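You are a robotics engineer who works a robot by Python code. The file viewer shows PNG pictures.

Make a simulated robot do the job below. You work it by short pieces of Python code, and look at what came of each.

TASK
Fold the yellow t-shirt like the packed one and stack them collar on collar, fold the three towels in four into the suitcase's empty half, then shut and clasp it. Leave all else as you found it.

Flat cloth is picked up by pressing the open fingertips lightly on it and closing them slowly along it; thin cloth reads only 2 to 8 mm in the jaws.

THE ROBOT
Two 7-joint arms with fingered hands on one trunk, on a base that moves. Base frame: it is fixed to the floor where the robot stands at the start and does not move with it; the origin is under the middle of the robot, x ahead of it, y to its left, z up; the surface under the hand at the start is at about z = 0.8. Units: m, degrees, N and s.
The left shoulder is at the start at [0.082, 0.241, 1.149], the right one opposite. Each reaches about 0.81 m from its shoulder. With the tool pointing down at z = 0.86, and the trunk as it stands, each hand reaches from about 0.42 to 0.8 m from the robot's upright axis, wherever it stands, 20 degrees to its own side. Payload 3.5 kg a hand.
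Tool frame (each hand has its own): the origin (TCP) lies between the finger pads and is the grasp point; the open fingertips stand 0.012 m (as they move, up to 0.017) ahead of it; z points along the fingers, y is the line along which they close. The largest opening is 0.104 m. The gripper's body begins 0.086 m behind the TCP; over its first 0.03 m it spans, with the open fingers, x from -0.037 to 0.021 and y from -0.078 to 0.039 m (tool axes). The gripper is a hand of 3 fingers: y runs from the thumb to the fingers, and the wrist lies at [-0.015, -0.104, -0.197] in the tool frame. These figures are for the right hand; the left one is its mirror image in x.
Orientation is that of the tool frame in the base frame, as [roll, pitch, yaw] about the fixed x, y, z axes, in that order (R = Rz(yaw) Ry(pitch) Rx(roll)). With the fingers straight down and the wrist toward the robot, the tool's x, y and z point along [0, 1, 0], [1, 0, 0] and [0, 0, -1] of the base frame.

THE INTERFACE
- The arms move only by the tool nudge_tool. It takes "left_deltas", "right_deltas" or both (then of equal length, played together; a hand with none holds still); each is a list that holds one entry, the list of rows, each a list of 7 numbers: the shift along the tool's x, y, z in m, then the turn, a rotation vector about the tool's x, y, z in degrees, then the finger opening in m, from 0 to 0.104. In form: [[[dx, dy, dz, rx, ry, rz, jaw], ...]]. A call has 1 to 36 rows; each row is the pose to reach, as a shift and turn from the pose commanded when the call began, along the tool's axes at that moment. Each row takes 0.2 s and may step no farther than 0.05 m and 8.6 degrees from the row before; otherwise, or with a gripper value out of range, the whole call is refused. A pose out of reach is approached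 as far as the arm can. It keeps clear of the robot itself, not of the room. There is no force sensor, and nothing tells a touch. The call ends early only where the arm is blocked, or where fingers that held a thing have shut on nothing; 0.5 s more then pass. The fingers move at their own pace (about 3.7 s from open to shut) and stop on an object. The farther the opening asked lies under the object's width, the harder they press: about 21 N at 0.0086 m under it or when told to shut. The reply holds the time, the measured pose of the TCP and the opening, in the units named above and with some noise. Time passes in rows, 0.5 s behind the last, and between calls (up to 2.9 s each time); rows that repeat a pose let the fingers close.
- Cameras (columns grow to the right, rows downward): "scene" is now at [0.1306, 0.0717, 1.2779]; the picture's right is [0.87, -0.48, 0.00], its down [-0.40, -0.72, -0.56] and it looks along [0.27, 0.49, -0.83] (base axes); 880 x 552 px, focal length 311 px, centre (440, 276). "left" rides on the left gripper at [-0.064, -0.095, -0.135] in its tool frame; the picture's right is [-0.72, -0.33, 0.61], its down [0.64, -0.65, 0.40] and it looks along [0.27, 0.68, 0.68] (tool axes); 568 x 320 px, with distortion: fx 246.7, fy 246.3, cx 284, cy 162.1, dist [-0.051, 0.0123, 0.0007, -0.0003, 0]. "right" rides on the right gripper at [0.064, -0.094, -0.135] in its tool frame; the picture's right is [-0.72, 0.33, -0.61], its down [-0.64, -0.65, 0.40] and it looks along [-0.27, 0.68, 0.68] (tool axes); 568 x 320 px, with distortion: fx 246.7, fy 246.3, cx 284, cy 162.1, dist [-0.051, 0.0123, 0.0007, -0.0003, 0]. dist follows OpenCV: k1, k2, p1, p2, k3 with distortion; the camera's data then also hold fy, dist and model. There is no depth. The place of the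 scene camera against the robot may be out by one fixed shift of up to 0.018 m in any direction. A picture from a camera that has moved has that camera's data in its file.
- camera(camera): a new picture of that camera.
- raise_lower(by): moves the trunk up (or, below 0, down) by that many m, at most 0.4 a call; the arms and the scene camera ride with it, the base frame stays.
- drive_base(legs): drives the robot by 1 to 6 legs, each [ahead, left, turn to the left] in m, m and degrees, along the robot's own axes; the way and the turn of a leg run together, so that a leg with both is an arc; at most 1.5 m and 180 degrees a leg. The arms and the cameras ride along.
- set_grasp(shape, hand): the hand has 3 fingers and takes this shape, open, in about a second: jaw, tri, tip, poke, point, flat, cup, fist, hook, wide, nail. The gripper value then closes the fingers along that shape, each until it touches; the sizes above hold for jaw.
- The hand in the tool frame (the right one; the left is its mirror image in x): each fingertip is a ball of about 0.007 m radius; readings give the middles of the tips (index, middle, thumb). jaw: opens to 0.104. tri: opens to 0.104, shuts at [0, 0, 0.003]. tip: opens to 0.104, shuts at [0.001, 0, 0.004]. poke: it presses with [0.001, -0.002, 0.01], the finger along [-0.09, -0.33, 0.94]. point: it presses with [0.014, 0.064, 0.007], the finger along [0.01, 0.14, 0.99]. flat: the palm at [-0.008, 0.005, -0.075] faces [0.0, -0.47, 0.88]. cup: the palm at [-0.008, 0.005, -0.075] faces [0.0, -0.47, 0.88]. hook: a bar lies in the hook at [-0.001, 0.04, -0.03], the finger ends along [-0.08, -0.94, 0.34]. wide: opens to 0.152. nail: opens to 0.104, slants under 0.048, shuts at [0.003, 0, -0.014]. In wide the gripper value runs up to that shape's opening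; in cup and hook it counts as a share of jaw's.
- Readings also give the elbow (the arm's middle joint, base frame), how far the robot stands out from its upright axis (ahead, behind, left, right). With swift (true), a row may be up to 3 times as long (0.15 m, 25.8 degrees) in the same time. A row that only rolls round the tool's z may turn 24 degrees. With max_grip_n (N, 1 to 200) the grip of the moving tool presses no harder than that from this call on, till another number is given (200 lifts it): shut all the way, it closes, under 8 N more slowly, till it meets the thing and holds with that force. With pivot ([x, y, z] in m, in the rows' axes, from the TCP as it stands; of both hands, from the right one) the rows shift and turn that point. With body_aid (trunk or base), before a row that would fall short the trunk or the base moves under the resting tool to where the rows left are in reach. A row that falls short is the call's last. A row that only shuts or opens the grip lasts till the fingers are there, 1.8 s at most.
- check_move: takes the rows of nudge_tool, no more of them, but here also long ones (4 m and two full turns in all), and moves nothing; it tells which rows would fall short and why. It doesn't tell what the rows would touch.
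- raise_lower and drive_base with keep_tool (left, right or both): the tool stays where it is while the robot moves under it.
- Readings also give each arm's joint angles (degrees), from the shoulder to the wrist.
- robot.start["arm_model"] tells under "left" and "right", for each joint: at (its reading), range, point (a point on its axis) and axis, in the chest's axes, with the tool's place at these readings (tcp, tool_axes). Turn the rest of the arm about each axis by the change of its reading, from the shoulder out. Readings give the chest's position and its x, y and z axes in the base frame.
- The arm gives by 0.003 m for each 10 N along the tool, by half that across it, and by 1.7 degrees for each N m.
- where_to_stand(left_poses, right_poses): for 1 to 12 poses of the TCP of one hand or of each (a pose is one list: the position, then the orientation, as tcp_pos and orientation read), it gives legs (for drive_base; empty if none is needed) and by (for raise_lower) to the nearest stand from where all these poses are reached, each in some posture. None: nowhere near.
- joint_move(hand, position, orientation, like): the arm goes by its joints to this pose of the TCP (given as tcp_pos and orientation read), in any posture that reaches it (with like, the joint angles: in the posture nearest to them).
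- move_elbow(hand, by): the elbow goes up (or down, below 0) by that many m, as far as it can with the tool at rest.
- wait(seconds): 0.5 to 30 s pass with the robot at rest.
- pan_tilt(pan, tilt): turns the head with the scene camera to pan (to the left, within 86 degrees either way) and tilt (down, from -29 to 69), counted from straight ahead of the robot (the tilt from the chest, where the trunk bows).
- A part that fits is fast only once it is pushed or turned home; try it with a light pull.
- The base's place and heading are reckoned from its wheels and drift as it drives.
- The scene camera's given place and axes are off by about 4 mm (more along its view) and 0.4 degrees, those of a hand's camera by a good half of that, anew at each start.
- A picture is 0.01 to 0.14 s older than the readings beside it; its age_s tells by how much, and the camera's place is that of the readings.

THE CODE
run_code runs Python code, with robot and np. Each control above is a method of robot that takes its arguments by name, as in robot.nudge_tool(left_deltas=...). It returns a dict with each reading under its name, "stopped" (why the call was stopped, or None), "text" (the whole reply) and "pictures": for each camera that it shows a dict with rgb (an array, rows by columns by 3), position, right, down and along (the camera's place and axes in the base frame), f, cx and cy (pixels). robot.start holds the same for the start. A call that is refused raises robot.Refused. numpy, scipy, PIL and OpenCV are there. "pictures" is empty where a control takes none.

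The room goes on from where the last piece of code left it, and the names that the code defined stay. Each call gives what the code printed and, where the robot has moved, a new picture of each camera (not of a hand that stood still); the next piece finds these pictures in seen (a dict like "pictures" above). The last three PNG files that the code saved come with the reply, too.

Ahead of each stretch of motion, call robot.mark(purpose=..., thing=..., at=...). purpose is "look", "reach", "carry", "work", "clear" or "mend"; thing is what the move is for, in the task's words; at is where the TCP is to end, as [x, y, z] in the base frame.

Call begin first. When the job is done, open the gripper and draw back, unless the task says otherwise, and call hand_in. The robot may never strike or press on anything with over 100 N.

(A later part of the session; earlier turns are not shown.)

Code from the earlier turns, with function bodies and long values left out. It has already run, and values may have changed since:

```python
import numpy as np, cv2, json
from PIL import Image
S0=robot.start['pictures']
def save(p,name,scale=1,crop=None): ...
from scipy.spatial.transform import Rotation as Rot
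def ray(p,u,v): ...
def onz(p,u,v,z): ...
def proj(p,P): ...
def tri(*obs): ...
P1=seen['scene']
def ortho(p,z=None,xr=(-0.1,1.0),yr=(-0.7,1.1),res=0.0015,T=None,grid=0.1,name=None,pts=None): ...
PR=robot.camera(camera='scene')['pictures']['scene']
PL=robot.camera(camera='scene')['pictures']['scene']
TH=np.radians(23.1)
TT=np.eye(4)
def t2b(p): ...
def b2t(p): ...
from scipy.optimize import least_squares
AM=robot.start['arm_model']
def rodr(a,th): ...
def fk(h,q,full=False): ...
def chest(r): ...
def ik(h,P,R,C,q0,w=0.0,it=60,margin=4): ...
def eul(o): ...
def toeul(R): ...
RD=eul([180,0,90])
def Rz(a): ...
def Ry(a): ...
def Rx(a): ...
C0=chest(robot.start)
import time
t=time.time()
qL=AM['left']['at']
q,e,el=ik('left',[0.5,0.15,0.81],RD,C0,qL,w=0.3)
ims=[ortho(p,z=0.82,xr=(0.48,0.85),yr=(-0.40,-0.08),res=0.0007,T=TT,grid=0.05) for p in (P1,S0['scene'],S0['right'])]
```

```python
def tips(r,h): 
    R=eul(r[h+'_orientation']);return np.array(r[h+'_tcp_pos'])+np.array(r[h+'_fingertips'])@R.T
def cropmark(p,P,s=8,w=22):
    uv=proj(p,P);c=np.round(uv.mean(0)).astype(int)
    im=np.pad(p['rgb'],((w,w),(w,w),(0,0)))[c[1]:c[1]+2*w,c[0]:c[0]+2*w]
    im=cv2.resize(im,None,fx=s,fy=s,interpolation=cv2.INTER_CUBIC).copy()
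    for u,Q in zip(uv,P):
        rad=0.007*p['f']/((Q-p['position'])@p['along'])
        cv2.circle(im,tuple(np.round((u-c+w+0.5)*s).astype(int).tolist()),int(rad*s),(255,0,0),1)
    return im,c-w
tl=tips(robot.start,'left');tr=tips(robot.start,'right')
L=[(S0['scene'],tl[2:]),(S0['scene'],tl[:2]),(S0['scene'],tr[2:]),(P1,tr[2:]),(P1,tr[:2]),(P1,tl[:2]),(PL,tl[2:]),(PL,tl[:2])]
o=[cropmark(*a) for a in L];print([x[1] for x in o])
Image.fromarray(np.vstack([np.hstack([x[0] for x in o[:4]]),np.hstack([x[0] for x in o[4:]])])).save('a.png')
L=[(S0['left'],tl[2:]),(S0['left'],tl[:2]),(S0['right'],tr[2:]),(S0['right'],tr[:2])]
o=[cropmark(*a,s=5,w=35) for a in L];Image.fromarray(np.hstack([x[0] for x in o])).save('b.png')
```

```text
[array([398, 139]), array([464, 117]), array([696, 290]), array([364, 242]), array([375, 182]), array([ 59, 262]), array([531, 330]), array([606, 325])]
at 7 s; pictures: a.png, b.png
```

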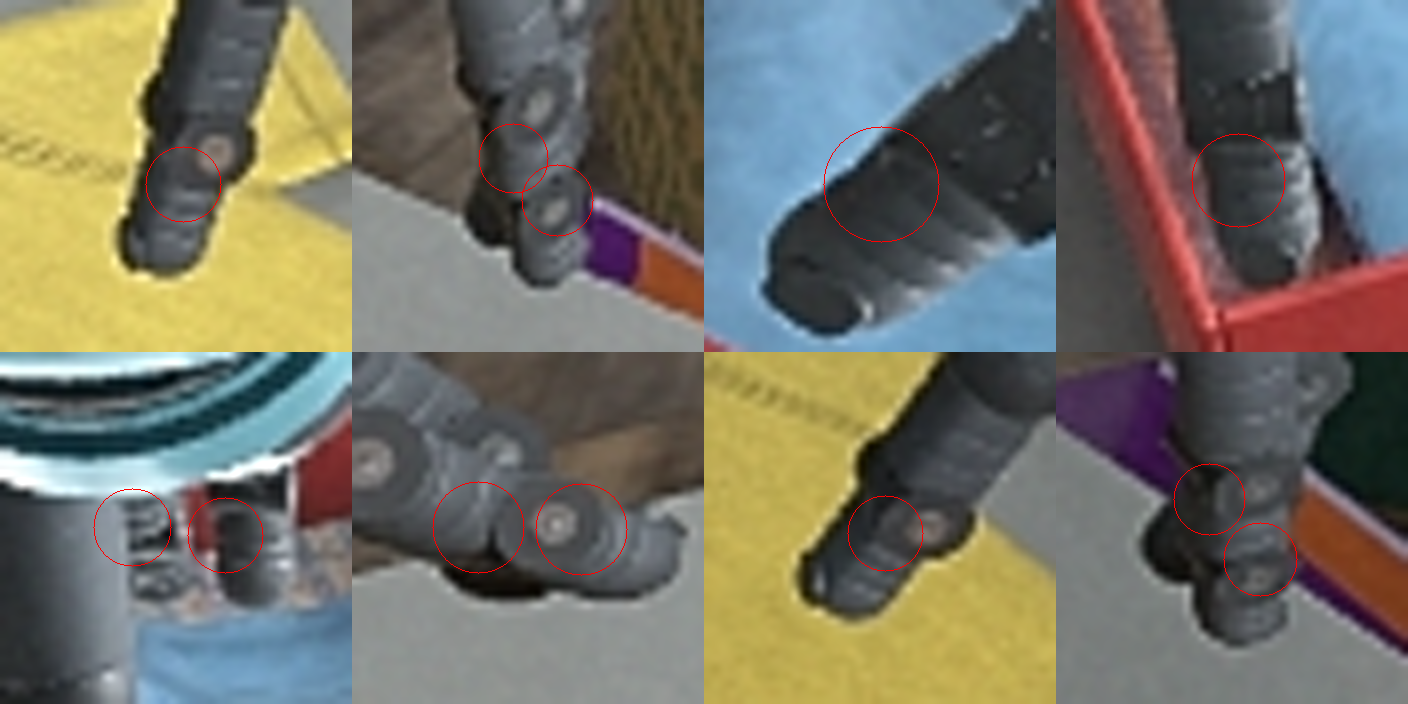

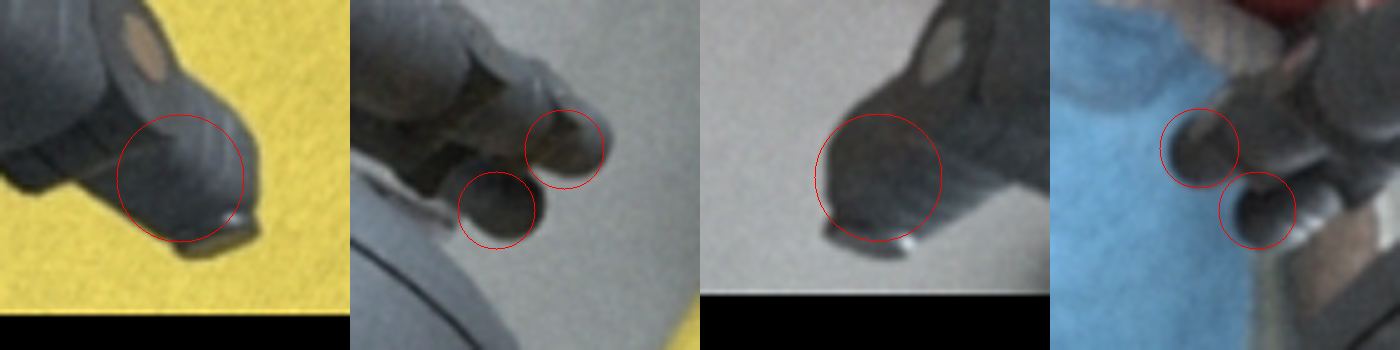

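```python
def px(o,a,b): return np.array([o[0]+a/8-0.5,o[1]+b/8-0.5])
CAL=[(S0['scene'],tl[2],px((398,139),165,238)),(S0['scene'],tl[0],px((464,117),143,212)),(S0['scene'],tl[1],px((464,117),193,252)),
(S0['scene'],tr[2],px((696,290),121,268)),(P1,tr[2],px((364,242),206,238)),(P1,tr[1],px((375,182),250,220)),(P1,tl[1],px((59,262),278,203)),
(PL,tl[2],px((531,330),146,223)),(PL,tl[0],px((606,325),122,193)),(PL,tl[1],px((606,325),182,255))]
def corr(p,x,head=0.0):
    q=dict(p);B=np.array([p['right'],p['down'],p['along']]).T
    q['position']=np.array(p['position'])+Rz(head)@x[:3]+B@x[3:6]
    B2=B@Rot.from_rotvec(x[6:9]).as_matrix();q['right'],q['down'],q['along']=B2.T
    return q
FE=[[(P1,389.5,332.3),(S0['scene'],615.5,354),(S0['right'],151,254.7),(S0['left'],550,19)],
[(P1,219.5,297),(S0['scene'],522,208),(S0['left'],321,156.5),(PL,659,425)],
[(P1,236.5,381.7),(S0['scene'],484,274.5),(S0['left'],447.7,188.5),(PL,604,501)],
[(P1,388,309.7),(S0['scene'],633,338),(S0['right'],170,220)],
[(P1,384,280.7),(S0['scene'],665,315),(S0['right'],195.5,202)]]
def res(x):
    r=[]
    for p,P,uv in CAL: r+=list((proj(corr(p,x),P)-uv)/1.0)
    for i,f in enumerate(FE):
        X=x[9+3*i:12+3*i]
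        for p,u,v in f:
            r+=list((proj(p if 'dist' in p else corr(p,x),X)-[u,v])/(1.8 if 'dist' in p else 0.8))
    r+=list(x[:3]/0.012)+list(x[3:6]/0.003)+list(x[6:9]/0.005)
    return np.array(r)
x0=np.r_[np.zeros(9),np.concatenate([tri(*f)[0] for f in FE])]
s=least_squares(res,x0);XC=s.x[:9];print(XC,np.round(s.fun,1));print(b2t(s.x[9:].reshape(-1,3)))
```

```text
[ 0.0046  0.005   0.0061  0.0084  0.0032 -0.0047  0.0081 -0.0152 -0.0047] [ 1.1  1.4  6.1  6.6 -5.5 -3.6 -0.6 -1.1 -0.1 -1.3  0.2  1.8 -4.8  0.4  0.3  1.   7.   8.7 -6.6 -6.8  0.4 -1.6  0.   0.6 -1.7  0.9 -0.3  0.3  0.1  0.8  0.1
 -0.8 -0.3  0.2  0.3  0.3  2.4  0.2  1.7 -1.7  1.9  0.1 -1.8 -1.7  1.3 -0.4 -0.1 -0.6 -1.4  0.4  0.7 -0.4  0.2 -0.2 -1.5  0.1  0.4  0.4  0.5  2.8  1.1 -1.6
  1.6 -3.  -0.9]
[[ 0.4648 -0.0952  0.8071]
 [ 0.6532  0.1859  0.8189]
 [ 0.4636  0.1525  0.8146]
 [ 0.5124 -0.1072  0.8046]
 [ 0.514  -0.1112  0.8871]]
at 7 s; pictures: none, as the robot has not moved
```

```python
CAL=[(S0['scene'],tl[2],px((398,139),165,238)),(S0['scene'],tl[1],px((464,117),143,212)),(S0['scene'],tl[0],px((464,117),193,252)),
(S0['scene'],tr[2],px((696,290),121,268)),(P1,tr[2],px((364,242),206,238)),(P1,tr[1],px((375,182),250,220)),(P1,tl[0],px((59,262),278,203)),
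(PL,tl[2],px((531,330),146,223)),(PL,tl[1],px((606,325),122,193)),(PL,tl[0],px((606,325),182,255))]
s=least_squares(res,x0);XC=s.x[:9];print(XC,np.round(s.fun,1));print(b2t(s.x[9:].reshape(-1,3)))
```

```text
[ 0.0051  0.0045  0.0059  0.0025  0.0019 -0.0012  0.0047 -0.0023 -0.0045] [ 0.3  0.   0.2  0.1 -0.6  0.4  0.9 -1.1 -0.2 -1.1 -0.5  1.2 -0.7  1.5  0.1  0.7  0.   0.4 -1.2  0.4 -0.2 -1.4 -0.1  0.9 -0.9  0.8 -0.4  0.2 -0.7 -0.1  0.5
  0.  -0.8  0.4 -0.1  0.9  1.1  1.1  2.  -1.2  0.6 -0.2 -1.1 -1.   0.7 -0.6 -0.3 -0.2 -0.5  0.4  0.2 -0.5  0.1  0.2 -0.9  0.   0.4  0.4  0.5  0.8  0.6 -0.4
  0.9 -0.5 -0.9]
[[ 0.4653 -0.0969  0.8058]
 [ 0.6648  0.1853  0.8067]
 [ 0.4674  0.1513  0.8085]
 [ 0.5133 -0.1094  0.8028]
 [ 0.5155 -0.113   0.8848]]
at 7 s; pictures: none, as the robot has not moved
```

```python
import itertools
ZT=0.803
def fix(p,head=None):
    if 'dist' in p: return p
    return corr(p,XC,ST['robot x, y, heading'][2] if head is None else head)
ST=robot.start
PLq,RLq=fk('left',qL);M=np.diag([1,-1,1.])
for sg in itertools.product([1,-1],repeat=7):
    P,R=fk('right',np.array(qL)*sg)
    if np.linalg.norm(P-M@PLq)<0.01 and np.linalg.norm(R[:,2]-M@RLq[:,2])<0.05: print(sg);SG=np.array(sg)
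ims=[ortho(fix(p),z=0.806,xr=(0.15,0.85),yr=(0.1,0.7),res=0.001,T=TT,grid=0.05) for p in (PL,P1)]
Image.fromarray(np.hstack(ims)).save('c.png')
def pose(t,yaw=0,tilt=0):
    return t2b(t),Rz(23.1+yaw)@Ry(-tilt)@RD
def lst(P,R): return [float(v) for v in P]+[float(v) for v in toeul(R)]
print(robot.where_to_stand(left_poses=[lst(*pose([0.27,0.5,0.815])),lst(*pose([0.73,0.5,0.815]))],right_poses=[lst(*pose([0.35,0.21,0.815])),lst(*pose([0.65,0.21,0.815]))])['text'])
```

```text
(1, 1, 1, 1, 1, 1, 1)
legs: [[-0.075, 0.3, 0.0], [0.0, 0.0, 15.0]]
by: 0.1
at 7 s; pictures: scene, c.png
```

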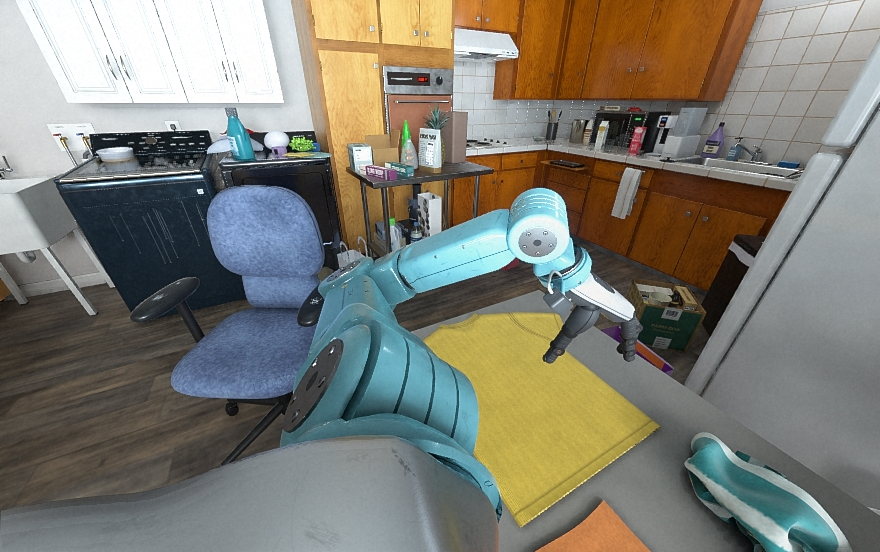

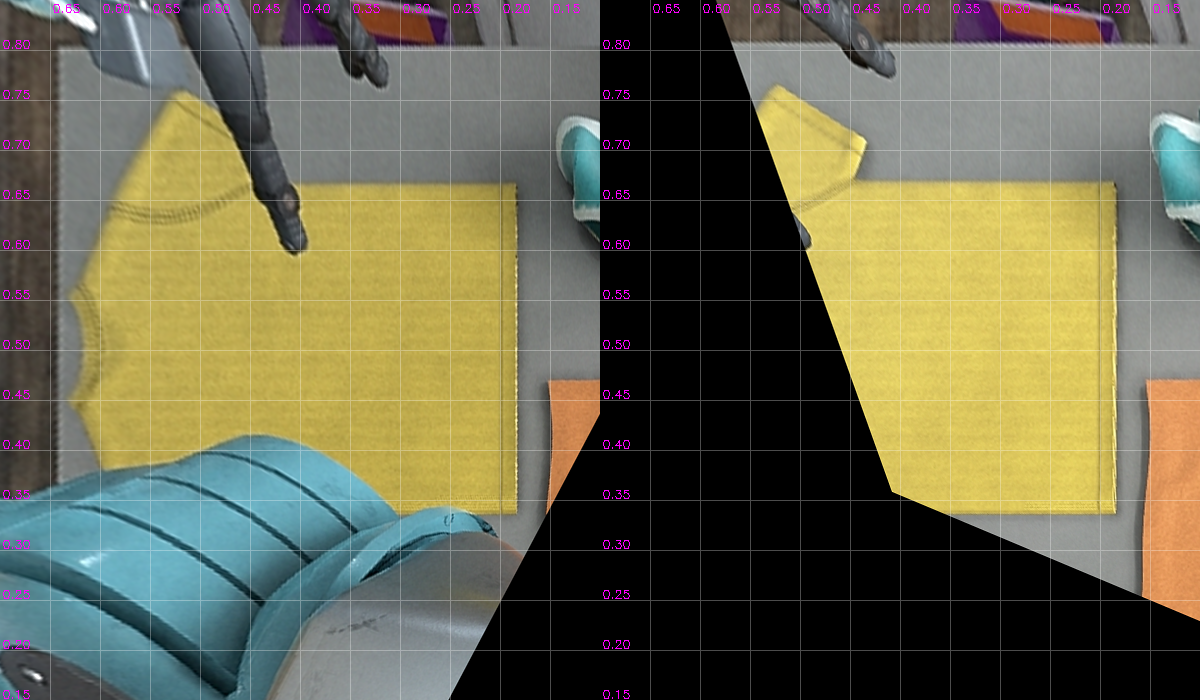

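```python
def upd(r):
    global ST
    ST=r
    if r.get('stopped'): print('STOPPED',r['stopped'])
    return r
def show(r=None):
    r=r or ST
    for h in ['left','right']:
        print(h,'t',b2t(r[h+'_tcp_pos']),'o',r[h+'_orientation'],'w',r[h+'_width'],'q',r[h+'_joint angles'])
    x,y,hd=r['robot x, y, heading'];print('t=',r['t'],'base',b2t([x,y,0])[:2],hd,'chest',b2t(r['chest position']),'pitch',np.degrees(np.arcsin(-r['chest axes'][0][2])).round(1),r['trunk travel left (down, up)'],r['stands out'])
def leg(X,Y,hd):
    x,y,h=ST['robot x, y, heading'];d=Rz(-h)@(t2b([X,Y,0])-[x,y,0]);th=np.radians(hd+23.1-h)
    if abs(th)<1e-4: return [float(d[0]),float(d[1]),0.0]
    A=np.array([[np.sin(th),-(1-np.cos(th))],[1-np.cos(th),np.sin(th)]])/th
    a=np.linalg.solve(A,d[:2]);return [float(a[0]),float(a[1]),float(np.degrees(th))]
def mark(purpose,thing,t): robot.mark(purpose=purpose,thing=thing,at=[float(v) for v in t2b(t)])
def snap(c='scene'): return fix(robot.camera(camera=c)['pictures'][c])
mark('reach','yellow t-shirt',[0.28,0.5,0.9])
upd(robot.raise_lower(by=0.1));show()
upd(robot.drive_base(legs=[leg(-0.08,0.36,0)]));show()
upd(robot.pan_tilt(pan=0,tilt=55))
```

```text
left t [0.4953 0.2558 1.0972] o [-179.7, 0.0, 89.9] w 0.1037 q [-10.0, 61.8, 45.0, 132.3, 70.6, -93.8, 20.2]
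right t [ 0.4738 -0.1322  1.1143] o [-179.9, 0.0, 90.2] w 0.1037 q [109.2, 3.2, -93.8, 92.5, -113.3, 86.1, -89.3]
t= 8.5 base [ 0.0009 -0.0047] -0.1 chest [ 0.0311 -0.0133  1.2532] pitch 5.3 [-0.347, 0.407] [0.56, 0.24, 0.59, 0.3]
left t [0.281  0.7837 1.0978] o [-179.8, 0.0, 112.5] w 0.1037 q [-10.0, 61.8, 45.2, 132.3, 70.7, -93.8, 20.2]
right t [0.4104 0.4172 1.1156] o [180.0, 0.0, 112.8] w 0.1037 q [109.3, 3.2, -93.7, 92.5, -113.2, 86.2, -89.3]
t= 11.2 base [-0.0809  0.3587] 22.8 chest [-0.0441  0.357   1.2533] pitch 5.3 [-0.347, 0.407] [0.56, 0.24, 0.59, 0.3]
at 13 s; pictures: scene, right, left
```

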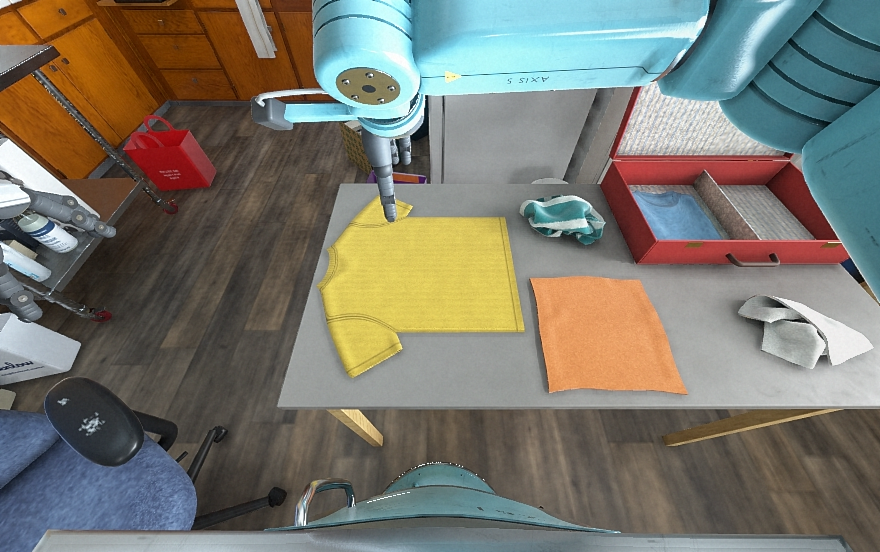

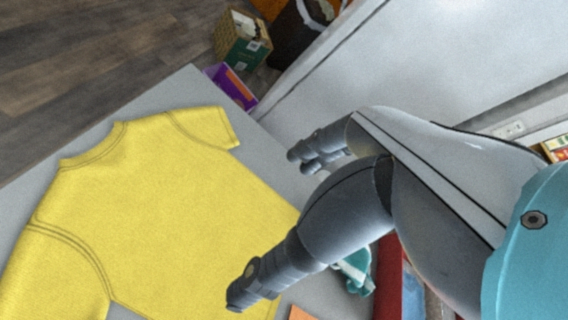

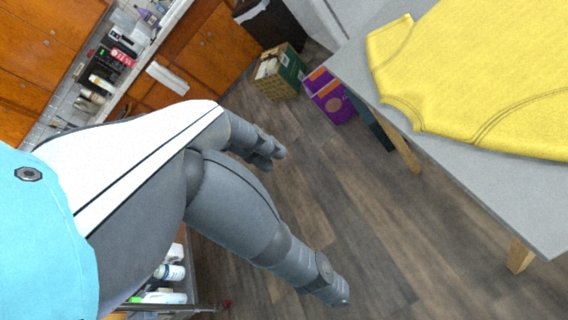

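```python
P2=fix(seen['scene']);H2={k:seen[k] for k in ['left','right']}
ims=[ortho(p,z=0.807,xr=(0.15,0.85),yr=(0.1,0.7),res=0.001,T=TT,grid=0.05) for p in (P2,H2['right'])]
Image.fromarray(np.hstack(ims)).save('a.png')
save(H2['right'],'b.png',3,(0,60,330,320))
save(H2['left'],'c.png',4,(340,0,568,200))
C=chest(ST)
for h,pts,q0s in [('left',[(0.28,0.49,0.815,0),(0.42,0.49,0.95,0),(0.56,0.49,0.82,-20),(0.72,0.49,0.815,0),(0.45,0.49,0.82,20)],[ST['left_joint angles']]),('right',[(0.355,0.21,0.815,0),(0.42,0.21,0.88,0),(0.48,0.21,0.82,-20),(0.65,0.21,0.815,0),(0.52,0.21,0.82,20)],[ST['left_joint angles'],ST['right_joint angles']])]:
  for q in q0s:
    for X,Y,Z,tl_ in pts:
        q,e,el=ik(h,*pose([X,Y,Z],0,tl_),C,q,w=0.3);print(h,X,Z,tl_,q.round(0),round(e,4),b2t(el))
```

```text
left 0.28 0.815 0 [  3.  25. -41. 124. -10. -79.  48.] 0.0 [-0.012   0.7085  0.9698]
left 0.42 0.95 0 [ 51.  33. -56. 114.  25. -90.  59.] 0.0 [0.1796 0.7389 1.0751]
left 0.56 0.82 -20 [ 69.   2. -64.  24.  50. -59.  24.] 0.0163 [0.2542 0.5783 1.1284]
left 0.72 0.815 0 [  74.    5. -106.   24.   67.  -28.   46.] 0.1076 [0.2569 0.592  1.1331]
left 0.45 0.82 20 [ 40.  33. -72.  97. -14. -61.  82.] 0.0 [0.1381 0.7348 1.0341]
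right 0.355 0.815 0 [ 20.  28. -46. 112.   2. -76.  51.] 0.0 [ 0.0605 -0.0091  0.9894]
right 0.42 0.88 0 [ 39.  31. -53. 107.  16. -80.  54.] 0.0 [ 0.1396 -0.0187  1.0365]
right 0.48 0.82 -20 [ 59.  18. -65.  63.  43. -71.  40.] 0.0 [0.218  0.0444 1.0867]
right 0.65 0.815 0 [ 70.  -5. -92.   6.  72. -29.  23.] 0.0542 [0.2429 0.1666 1.1213]
right 0.52 0.82 20 [ 59.  -8. -75.   6. -13. -16.  88.] 0.1015 [0.2164 0.1839 1.0827]
right 0.355 0.815 0 [  94.   23. -141.  112. -160.   59.  -52.] 0.0 [0.2566 0.0108 1.2229]
right 0.42 0.88 0 [  79.   38. -104.  107. -149.   66.  -92.] 0.0 [ 0.216  -0.0484  1.1731]
right 0.48 0.82 -20 [  77.   20. -102.   63. -112.   55. -128.] 0.0 [0.25   0.0356 1.156 ]
right 0.65 0.815 0 [  70.   -3. -109.    7.  -89.   29. -159.] 0.0605 [0.2422 0.1592 1.1173]
right 0.52 0.82 20 [  63.   -4. -143.    6.  -49.    0. -168.] 0.1092 [0.2161 0.1507 1.0726]
at 13 s; pictures: a.png, b.png, c.png
```

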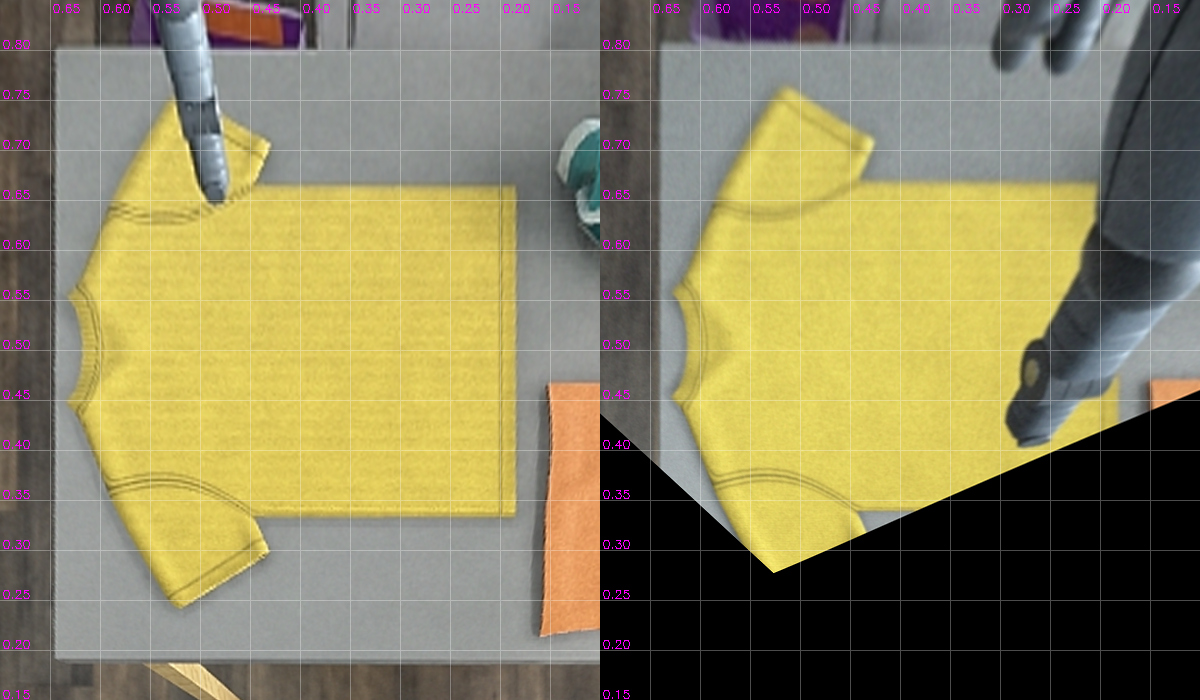

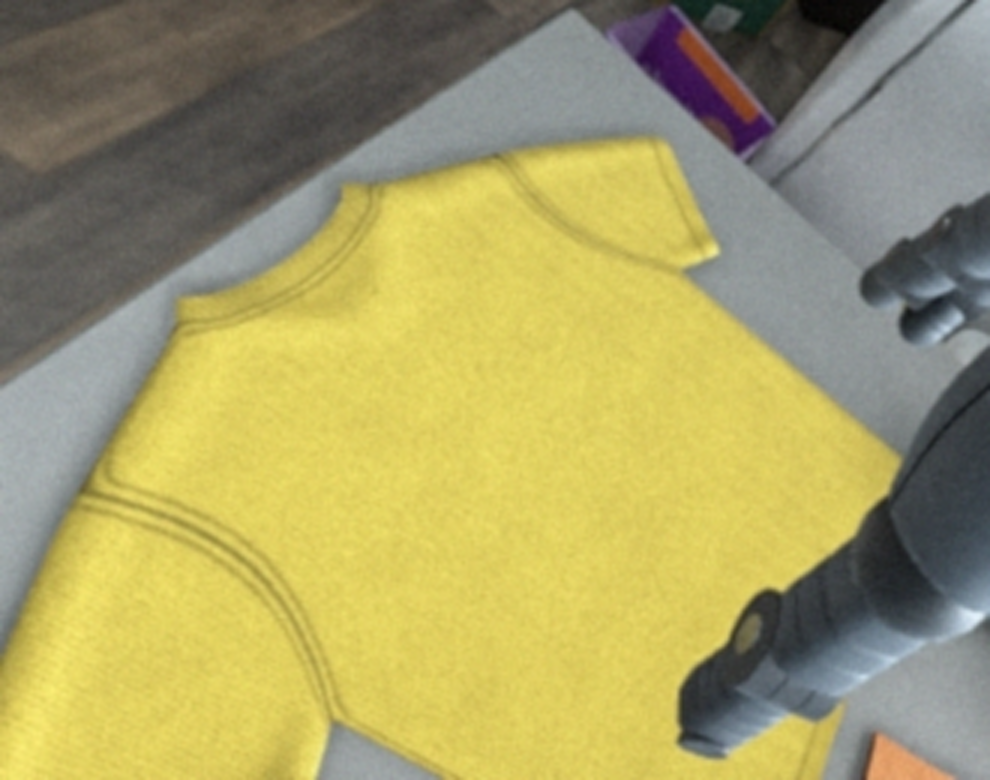

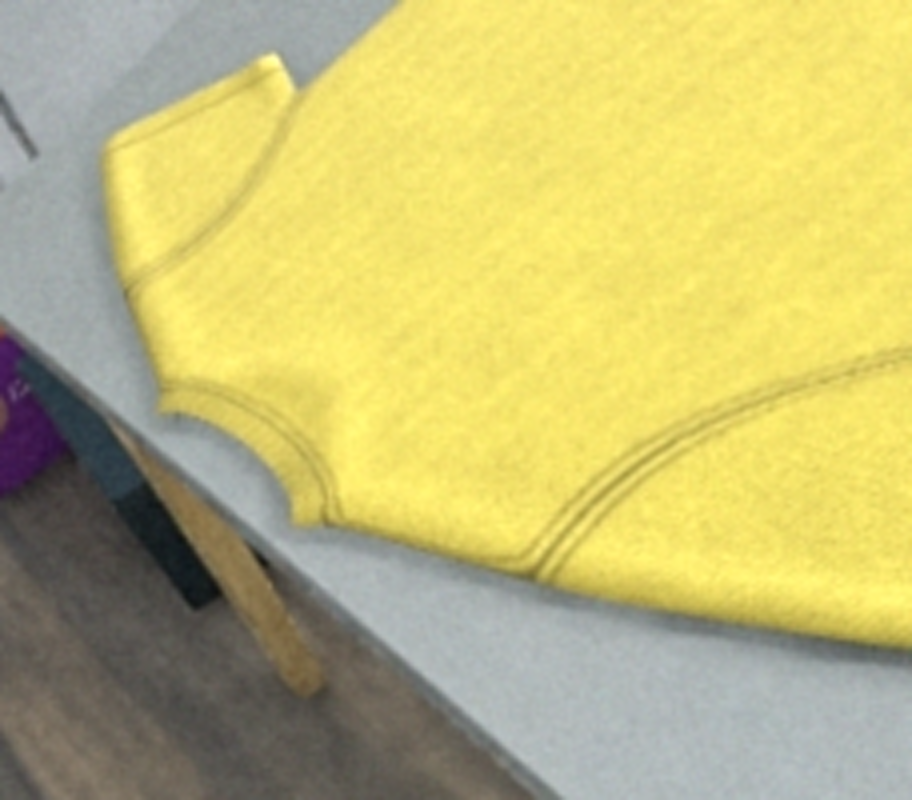

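```python
from scipy.spatial.transform import Slerp
from scipy.interpolate import CubicSpline, PchipInterpolator
CMD={}
def sync(hs=('left','right'),jaw=False):
    for h in hs:
        j=ST[h+'_width'] if (jaw or h not in CMD) else CMD[h][2]
        CMD[h]=(b2t(ST[h+'_tcp_pos']),eul(ST[h+'_orientation']),min(0.104,max(0,j)))
def ori(yaw=0,tilt=0,roll=0): return Rz(23.1+yaw)@Ry(-tilt)@Rx(roll)@RD
def ang(A,B): return np.degrees(Rot.from_matrix(A.T@B).magnitude())
class Path:
    def __init__(s,h): s.h=h;s.rows=[];s.start=CMD[h]
    @property
    def last(s): return s.rows[-1] if s.rows else s.start
    def to(s,p=None,R=None,jaw=None,n=None,via=(),ease=True,v=0.04,jn=None):
        p0,R0,j0=s.last
        p=p0 if p is None else np.array(p,float);R=R0 if R is None else R;jaw=j0 if jaw is None else jaw
        pts=np.array([p0]+[np.array(a,float) for a in via]+[p]);d=np.r_[0,np.cumsum(np.linalg.norm(np.diff(pts,axis=0),axis=1)+1e-9)]
        f=PchipInterpolator(d/d[-1],pts) if len(pts)>2 else (lambda u:p0+(p-p0)*u)
        k=1.3 if ease else 1.0
        if n is None: n=int(max(1,np.ceil(max(k*d[-1]/v,k*ang(R0,R)/8.0))))
        sl=Slerp([0,1],Rot.from_matrix([R0,R]))
        for i in range(1,n+1):
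            u=i/n
            if ease: u=0.5*u+0.5*(0.5-0.5*np.cos(np.pi*u))
            u=min(u,1.0)
            uj=min(1,i/(jn or n))
            if abs(jaw-j0)/(jn or n)<0.0035: uj=min(1,i/max(1,int(abs(jaw-j0)/0.0045)))
            s.rows.append((np.array(f(u)),sl(u).as_matrix(),j0+(jaw-j0)*uj))
        return s
    def by(s,d,**k): return s.to(s.last[0]+np.array(d,float),**k)
    def add(s,p,R=None,jaw=None):
        s.rows.append((np.array(p,float),s.last[1] if R is None else R,s.last[2] if jaw is None else jaw));return s
    def hold(s,n=1,jaw=None):
        for i in range(n): s.add(s.last[0],jaw=jaw)
        return s
def rows_for(h,rows):
    p0,R0,_=CMD[h]
    return [[float(v) for v in np.r_[R0.T@t2b(p-p0),Rot.from_matrix(R0.T@R).as_rotvec(degrees=True),j]] for p,R,j in rows]
def pad(ps):
    n=max(len(p.rows) for p in ps)
    for p in ps: p.hold(n-len(p.rows))
    return n
def check(*ps):
    n=pad(ps);idx=np.unique(np.round(np.linspace(0,n-1,min(n,36))).astype(int))
    r=robot.check_move(**{p.h+'_deltas':[rows_for(p.h,[p.rows[i] for i in idx])] for p in ps});print(n,'rows:',r['text'][:900]);return r
def play(*ps,quiet=False,**kw):
    n=pad(ps);k=int(np.ceil(n/36));m=int(np.ceil(n/k))
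    for a in range(0,n,m):
        r=upd(robot.nudge_tool(**{p.h+'_deltas':[rows_for(p.h,p.rows[a:a+m])] for p in ps},**kw))
        for p in ps: CMD[p.h]=p.rows[a:a+m][-1]
        extra=[l for l in r['text'].split('\n') if l.split(':')[0] not in robot.start]
        if extra: print(extra)
        if r['stopped'] or any(np.linalg.norm(b2t(r[p.h+'_tcp_pos'])-CMD[p.h][0])>0.015 for p in ps):
            print('short/stop',[(p.h,b2t(r[p.h+'_tcp_pos'])-CMD[p.h][0]) for p in ps]);sync([p.h for p in ps]);show();raise RuntimeError('stopped')
    if not quiet:
        for p in ps: print(p.h,'at',b2t(r[p.h+'_tcp_pos']),'lag',(b2t(r[p.h+'_tcp_pos'])-CMD[p.h][0])*1000,'rot',round(ang(eul(r[p.h+'_orientation']),CMD[p.h][1]),1),'w',r[p.h+'_width'],'q',r[p.h+'_joint angles'],'\n   tips',b2t(tips(r,p.h)).round(4).tolist())
    return r
def jm(h,p,R,like=None):
    kw={} if like is None else {'like':[float(v) for v in like]}
    r=upd(robot.joint_move(hand=h,position=[float(v) for v in t2b(p)],orientation=[float(v) for v in toeul(R)],**kw));sync([h]);return r
sync()
q,e,el=ik('right',t2b([0.361,0.21,0.93]),ori(),chest(ST),[20,28,-46,112,2,-76,51],w=0.3);print(q,e)
mark('reach','yellow t-shirt near hem corner',[0.361,0.21,0.82])
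jm('right',[0.361,0.21,0.93],ori(),q);show()
```

```text
[ 47.2826  39.6002 -62.3303 125.2229  21.9271 -90.6558  67.3172] 4.445903868313017e-16
left t [0.2811 0.7837 1.098 ] o [-179.8, 0.0, 112.5] w 0.1037 q [-10.0, 61.8, 45.2, 132.3, 70.7, -93.8, 20.2]
right t [0.3611 0.2102 0.9302] o [180.0, 0.0, 113.3] w 0.1038 q [45.3, 38.8, -60.0, 125.2, 21.1, -91.2, 65.4]
t= 17.4 base [-0.0809  0.359 ] 22.8 chest [-0.0439  0.3569  1.2532] pitch 5.3 [-0.347, 0.407] [0.52, 0.24, 0.59, 0.48]
at 17 s; pictures: scene, right
```

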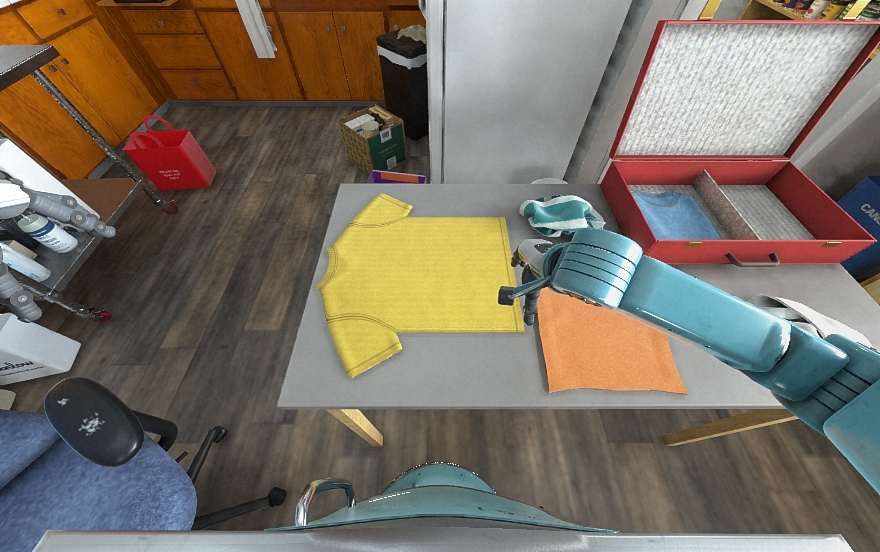

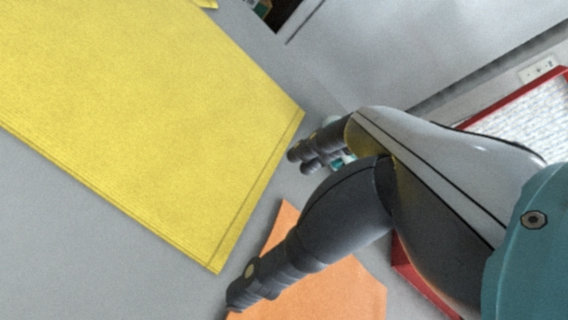

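```python
H3=seen['right'];P3=fix(seen['scene'])
print(tri((P3,524.5,330.7),(H3,218,274.5)),b2t(tri((P3,524.5,330.7),(H3,218,274.5))[0]), b2t(tri((P3,505.3,216.8),(H3,305.5,114))[0]))
pl=Path('left').to([0.286,0.505,0.838],ori(),0.04,via=[[0.29,0.56,0.93]],n=14)
pr=Path('right').to([0.364,0.21,0.838],ori(),0.036,n=14)
check(pl,pr)
mark('reach','yellow t-shirt near sleeve and hem',[0.286,0.505,0.82])
play(pl,pr);
```

```text
(array([0.246 , 0.2986, 0.7923]), [0.002121668222641693, 0.0021216682226415603]) [0.3435 0.1782 0.7923] [0.6632 0.1801 0.8073]
14 rows: left hand would fall short: row 5, 6, 7, 8, 9, 10, 11, 12 (row 5: joint 4 at its end (1 is at the shoulder); short by 0.029 m and 0.0 degrees; another posture of the arm reaches the last pose; with body_aid the robot looks for a place from which the rows are in reach)
left fingertips at the last pose, as now bent (base frame): [[0.121, 0.594, 0.835], [0.115, 0.61, 0.834], [0.011, 0.553, 0.836]]
right fingertips at the last pose, as now bent (base frame): [[0.303, 0.364, 0.835], [0.311, 0.349, 0.834], [0.198, 0.313, 0.836]]
['left hand out of reach, approached as far as the arm can: row 5 (row 5: joint 4 at its end (1 is at the shoulder); short by 0.029 m and 0.0 degrees)', "left joints allow a turn about the tool's z of: [230.0, 0.0]", "right joints allow a turn about the tool's z of: [40.0, -230.0]"]
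short/stop [('left', array([0.0022, 0.1896, 0.2124])), ('right', array([-0.0025,  0.0005,  0.0627]))]
left t [0.2882 0.6946 1.0504] o [-179.8, 0.0, 112.5] w 0.085 q [-6.1, 68.7, 20.7, 143.8, 58.0, -85.0, 42.6]
right t [0.3615 0.2105 0.9007] o [180.0, 0.0, 113.3] w 0.0797 q [42.3, 38.6, -61.6, 122.1, 17.5, -86.8, 65.7]
t= 18.9 base [-0.0809  0.359 ] 22.8 chest [-0.0439  0.3569  1.2532] pitch 5.3 [-0.347, 0.407] [0.51, 0.24, 0.6, 0.48]
Traceback (most recent call last):
  File "code15", line 8, in <module>
    play(pl,pr);
    ~~~~^^^^^^^
  File "code14", line 55, in play
    print('short/stop',[(p.h,b2t(r[p.h+'_tcp_pos'])-CMD[p.h][0]) for p in ps]);sync([p.h for p in ps]);show();raise RuntimeError('stopped')
                                                                                                              ^^^^^^^^^^^^^^^^^^^^^^^^^^^^^
RuntimeError: stopped
at 19 s; pictures: scene, right, left
```

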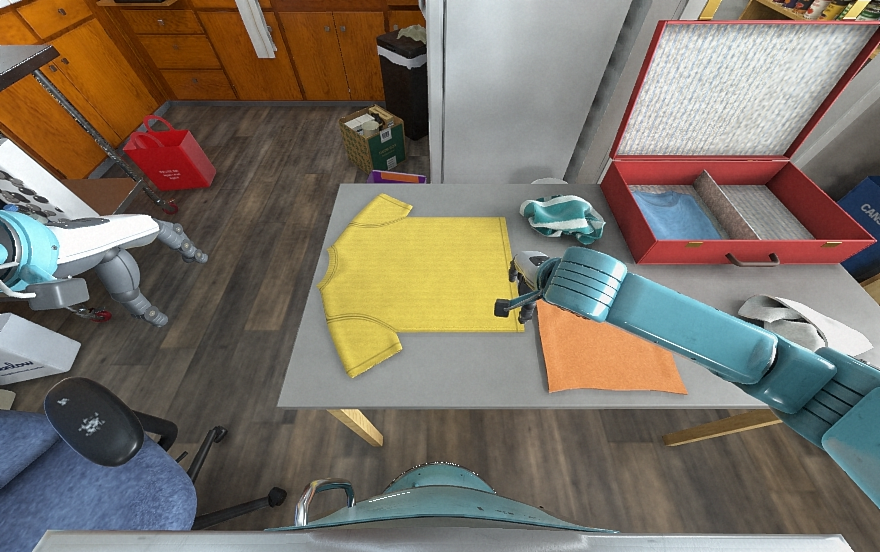

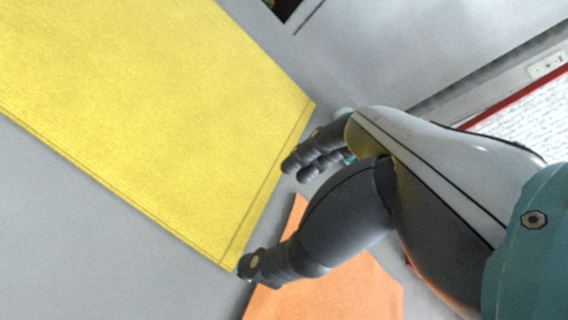

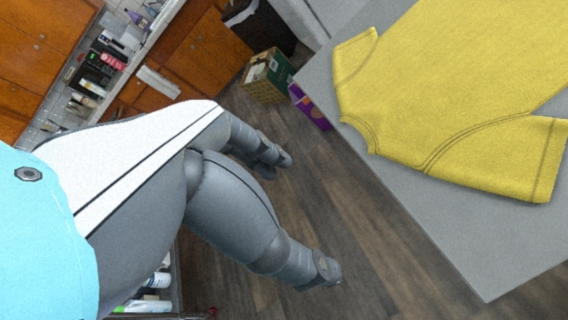

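```python
def okpath(*ps,verbose=False):
    n=pad(ps);idx=np.unique(np.round(np.linspace(0,n-1,min(n,36))).astype(int))
    r=robot.check_move(**{p.h+'_deltas':[rows_for(p.h,[p.rows[i] for i in idx])] for p in ps})
    t='\n'.join(l for l in r['text'].split('\n') if 'fingertips at' not in l)
    good='short' not in t
    if verbose or not good: print(n,'rows:',t[:900])
    return good
def go(*ps,**kw):
    if not okpath(*ps): raise RuntimeError('not played')
    return play(*ps,**kw)
sync(jaw=True)
pl=Path('left').to([0.286,0.505,0.838],ori(),0.04,via=[[0.335,0.64,0.96],[0.31,0.54,0.88]],n=11)
pr=Path('right').to([0.364,0.21,0.838],ori(),0.036,n=11)
okpath(pl,pr,verbose=True)
go(pl,pr);
```

```text
11 rows: every row is in reach
["left joints allow a turn about the tool's z of: [260.0, -60.0]", "right joints allow a turn about the tool's z of: [60.0, -220.0]"]
left at [0.2852 0.5051 0.8385] lag [-0.7651  0.0891  0.5   ] rot 0.3 w 0.0389 q [10.6, 33.6, -46.2, 128.1, -3.0, -83.5, 55.4] 
   tips [[0.3099, 0.4989, 0.8343], [0.3116, 0.5161, 0.8354], [0.2598, 0.5052, 0.837]]
right at [0.3645 0.2099 0.8382] lag [ 0.4874 -0.0701  0.2   ] rot 0.3 w 0.0358 q [38.0, 37.3, -65.4, 113.3, 10.9, -77.2, 67.7] 
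   tips [[0.388, 0.2162, 0.8346], [0.3905, 0.1992, 0.8344], [0.3383, 0.2099, 0.8343]]
at 22 s; pictures: scene, right, left
```

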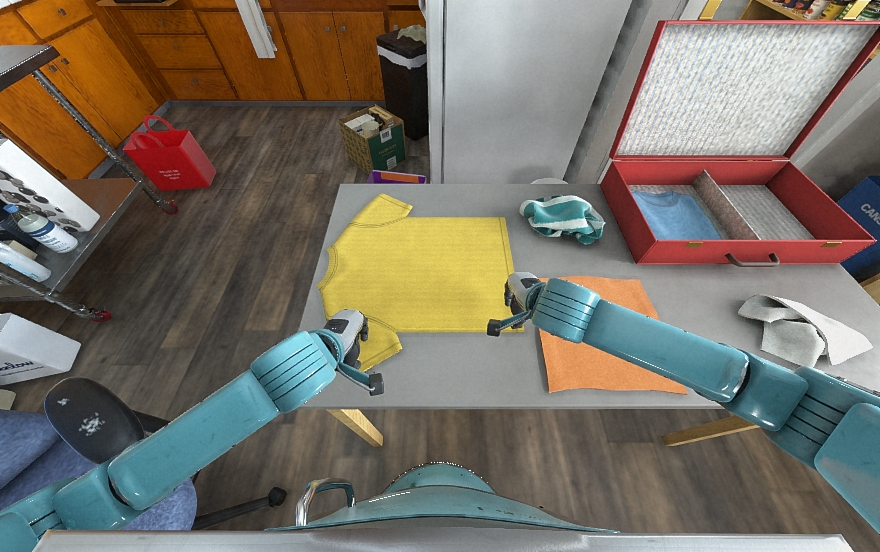

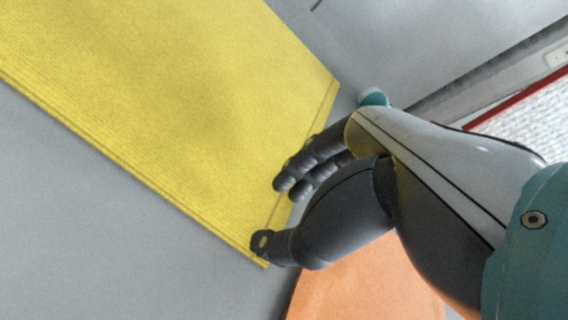

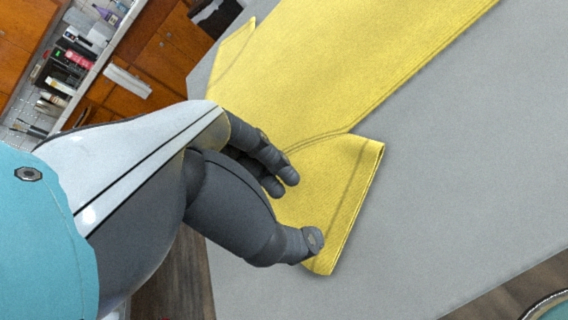

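```python
H4=dict(seen)
for obs in [[(H3,218,274.5),(H4['right'],266.5,268.5)],[(H3,305.5,114),(H4['right'],340.5,82.5),(H2['right'],0,0)][:2],[(H4['left'],385,144),(P3,402.3,348.5)],[(H4['left'],330,275.5),(P3,353.5,377.3)]]:
    X,e=tri(*obs);print(b2t(X),e)
def tipsT(h): return b2t(tips(ST,h))
a=ortho(H4['left'],z=0.808,xr=(0.22,0.42),yr=(0.40,0.60),res=0.0004,T=TT,grid=0.02,pts=tipsT('left'))
b=ortho(H4['right'],z=0.808,xr=(0.28,0.48),yr=(0.12,0.32),res=0.0004,T=TT,grid=0.02,pts=tipsT('right'))
Image.fromarray(np.hstack([a,b])).save('a.png')
save(H4['left'],'b.png',5,(240,110,420,300))
```

```text
[0.3411 0.1797 0.803 ] [0.00017761947031133782, 0.00017761947031130076]
[0.6568 0.1804 0.8118] [0.0014186282884468555, 0.0014186282884465868]
[0.2937 0.429  0.8176] [0.00044350947913260753, 0.00044350947913257826]
[0.2486 0.5222 0.7902] [0.001011761539919629, 0.0010117615399196523]
at 22 s; pictures: a.png, b.png
```

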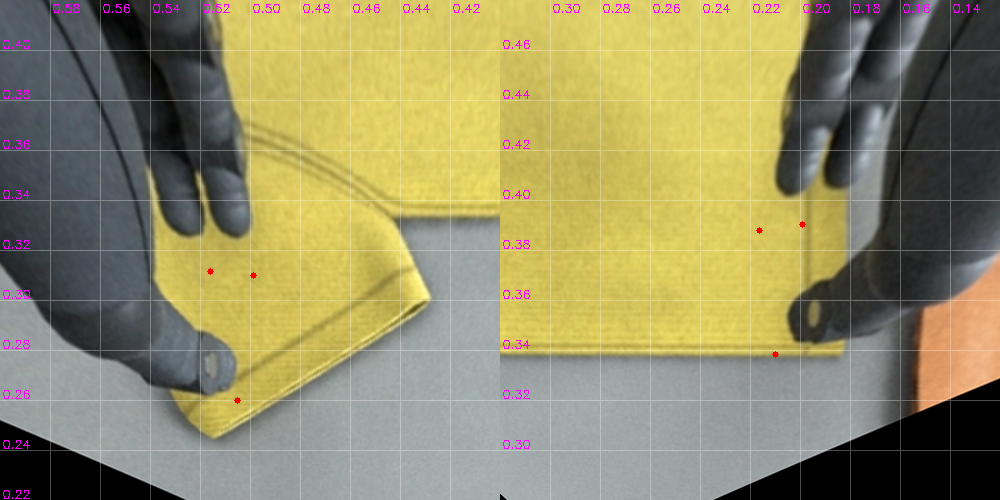

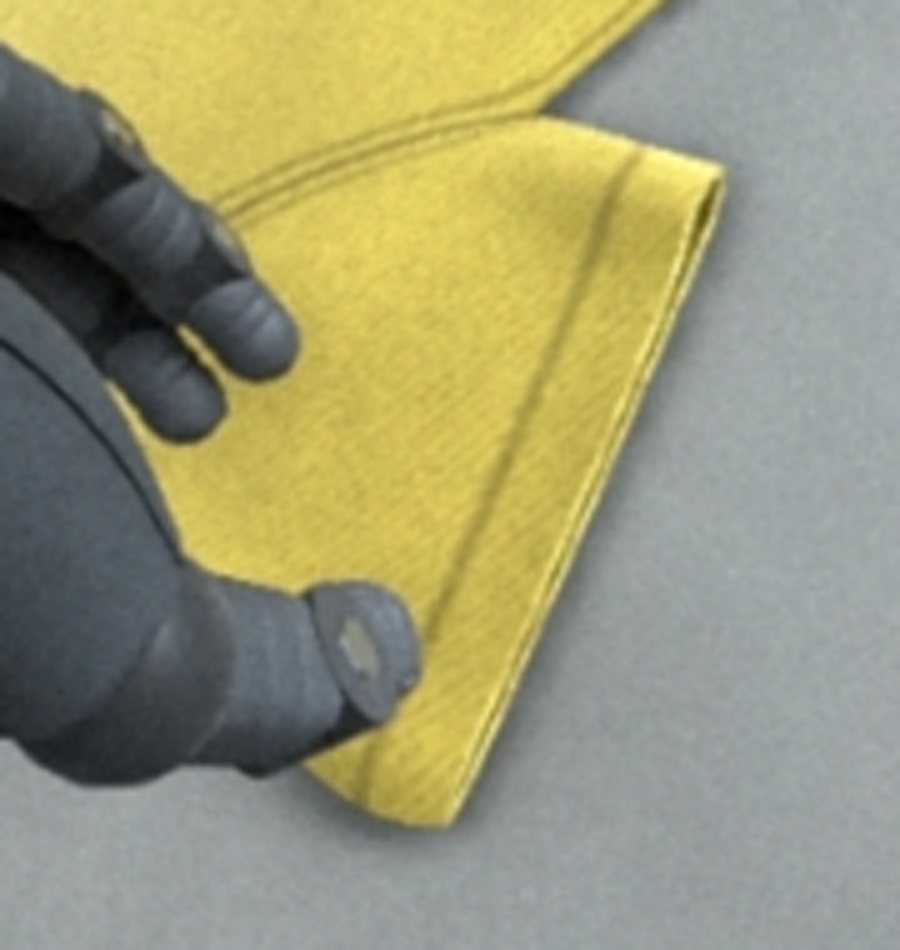

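```python
pl=Path('left').to([0.286,0.505,0.815],n=4)
pr=Path('right').to([0.3665,0.21,0.815],n=4)
go(pl,pr);print(ST['left_fingertips'],ST['right_fingertips'])
```

```text
["left joints allow a turn about the tool's z of: [260.0, -70.0]", "right joints allow a turn about the tool's z of: [80.0, -220.0]"]
left at [0.2856 0.5052 0.8155] lag [-0.3715  0.2473  0.5   ] rot 0.3 w 0.0387 q [9.2, 33.3, -46.8, 124.1, -4.8, -79.0, 56.3] 
   tips [[0.3125, 0.4989, 0.8114], [0.3124, 0.5168, 0.8113], [0.257, 0.5052, 0.8126]]
right at [0.3668 0.2097 0.8151] lag [ 0.2856 -0.2893  0.1   ] rot 0.3 w 0.0357 q [36.5, 36.3, -66.0, 109.3, 8.7, -73.5, 68.0] 
   tips [[0.3903, 0.216, 0.8115], [0.3921, 0.1992, 0.8106], [0.3406, 0.2096, 0.8112]]
[[-0.0063, 0.0269, 0.004], [0.0116, 0.0268, 0.004], [-0.0001, -0.0286, 0.003]] [[0.0064, 0.0235, 0.0036], [-0.0104, 0.0254, 0.0046], [-0.0002, -0.0262, 0.0039]]
at 23 s; pictures: scene, right, left
```

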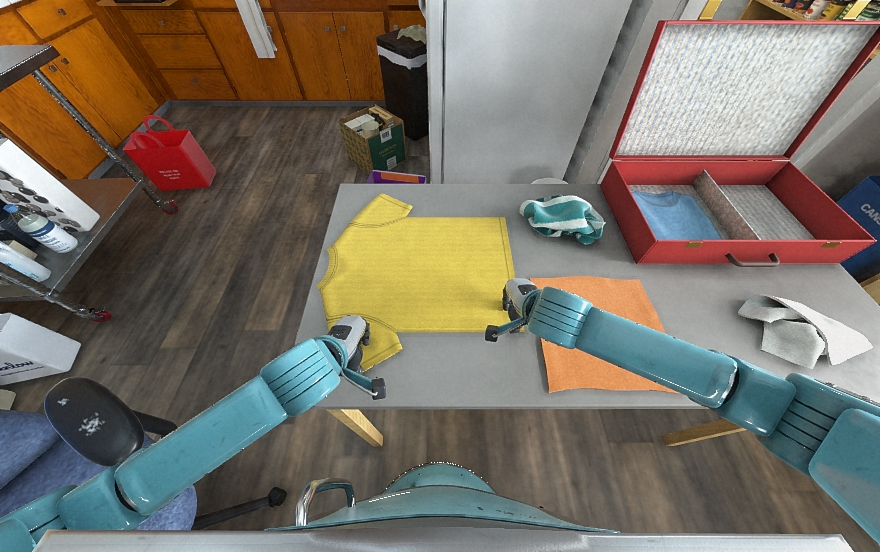

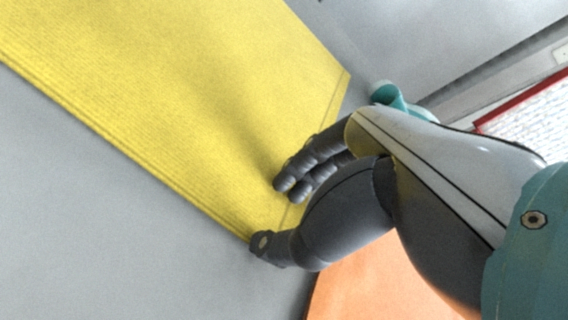

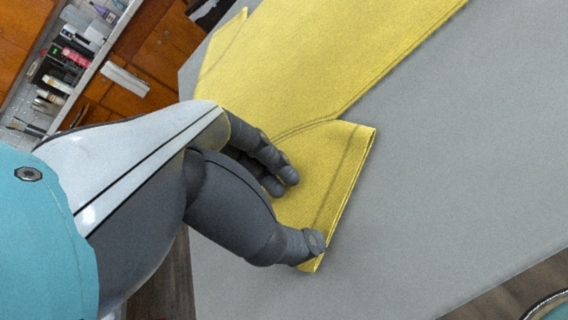

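```python
pl=Path('left').by([0,0,-0.0035],n=1)
pr=Path('right').by([0,0,-0.0035],n=1)
go(pl,pr);print(ST['left_fingertips'],ST['right_fingertips'])
```

```text
["left joints allow a turn about the tool's z of: [260.0, -70.0]", "right joints allow a turn about the tool's z of: [70.0, -220.0]"]
left at [0.2859 0.5053 0.8141] lag [-0.1483  0.2608  2.6   ] rot 0.2 w 0.039 q [9.1, 33.3, -46.8, 123.8, -5.0, -78.6, 56.3] 
   tips [[0.3127, 0.4989, 0.8101], [0.3127, 0.5168, 0.81], [0.2572, 0.5052, 0.8112]]
right at [0.3674 0.2096 0.814 ] lag [ 0.8767 -0.4327  2.5   ] rot 0.5 w 0.036 q [36.3, 36.2, -66.0, 109.0, 8.3, -73.1, 68.2] 
   tips [[0.3909, 0.2158, 0.8105], [0.3921, 0.1985, 0.811], [0.3412, 0.2096, 0.81]]
[[-0.0063, 0.0269, 0.004], [0.0116, 0.0268, 0.004], [-0.0001, -0.0286, 0.003]] [[0.0064, 0.0235, 0.0036], [-0.0109, 0.0248, 0.0031], [-0.0002, -0.0262, 0.0039]]
at 24 s; pictures: scene
```

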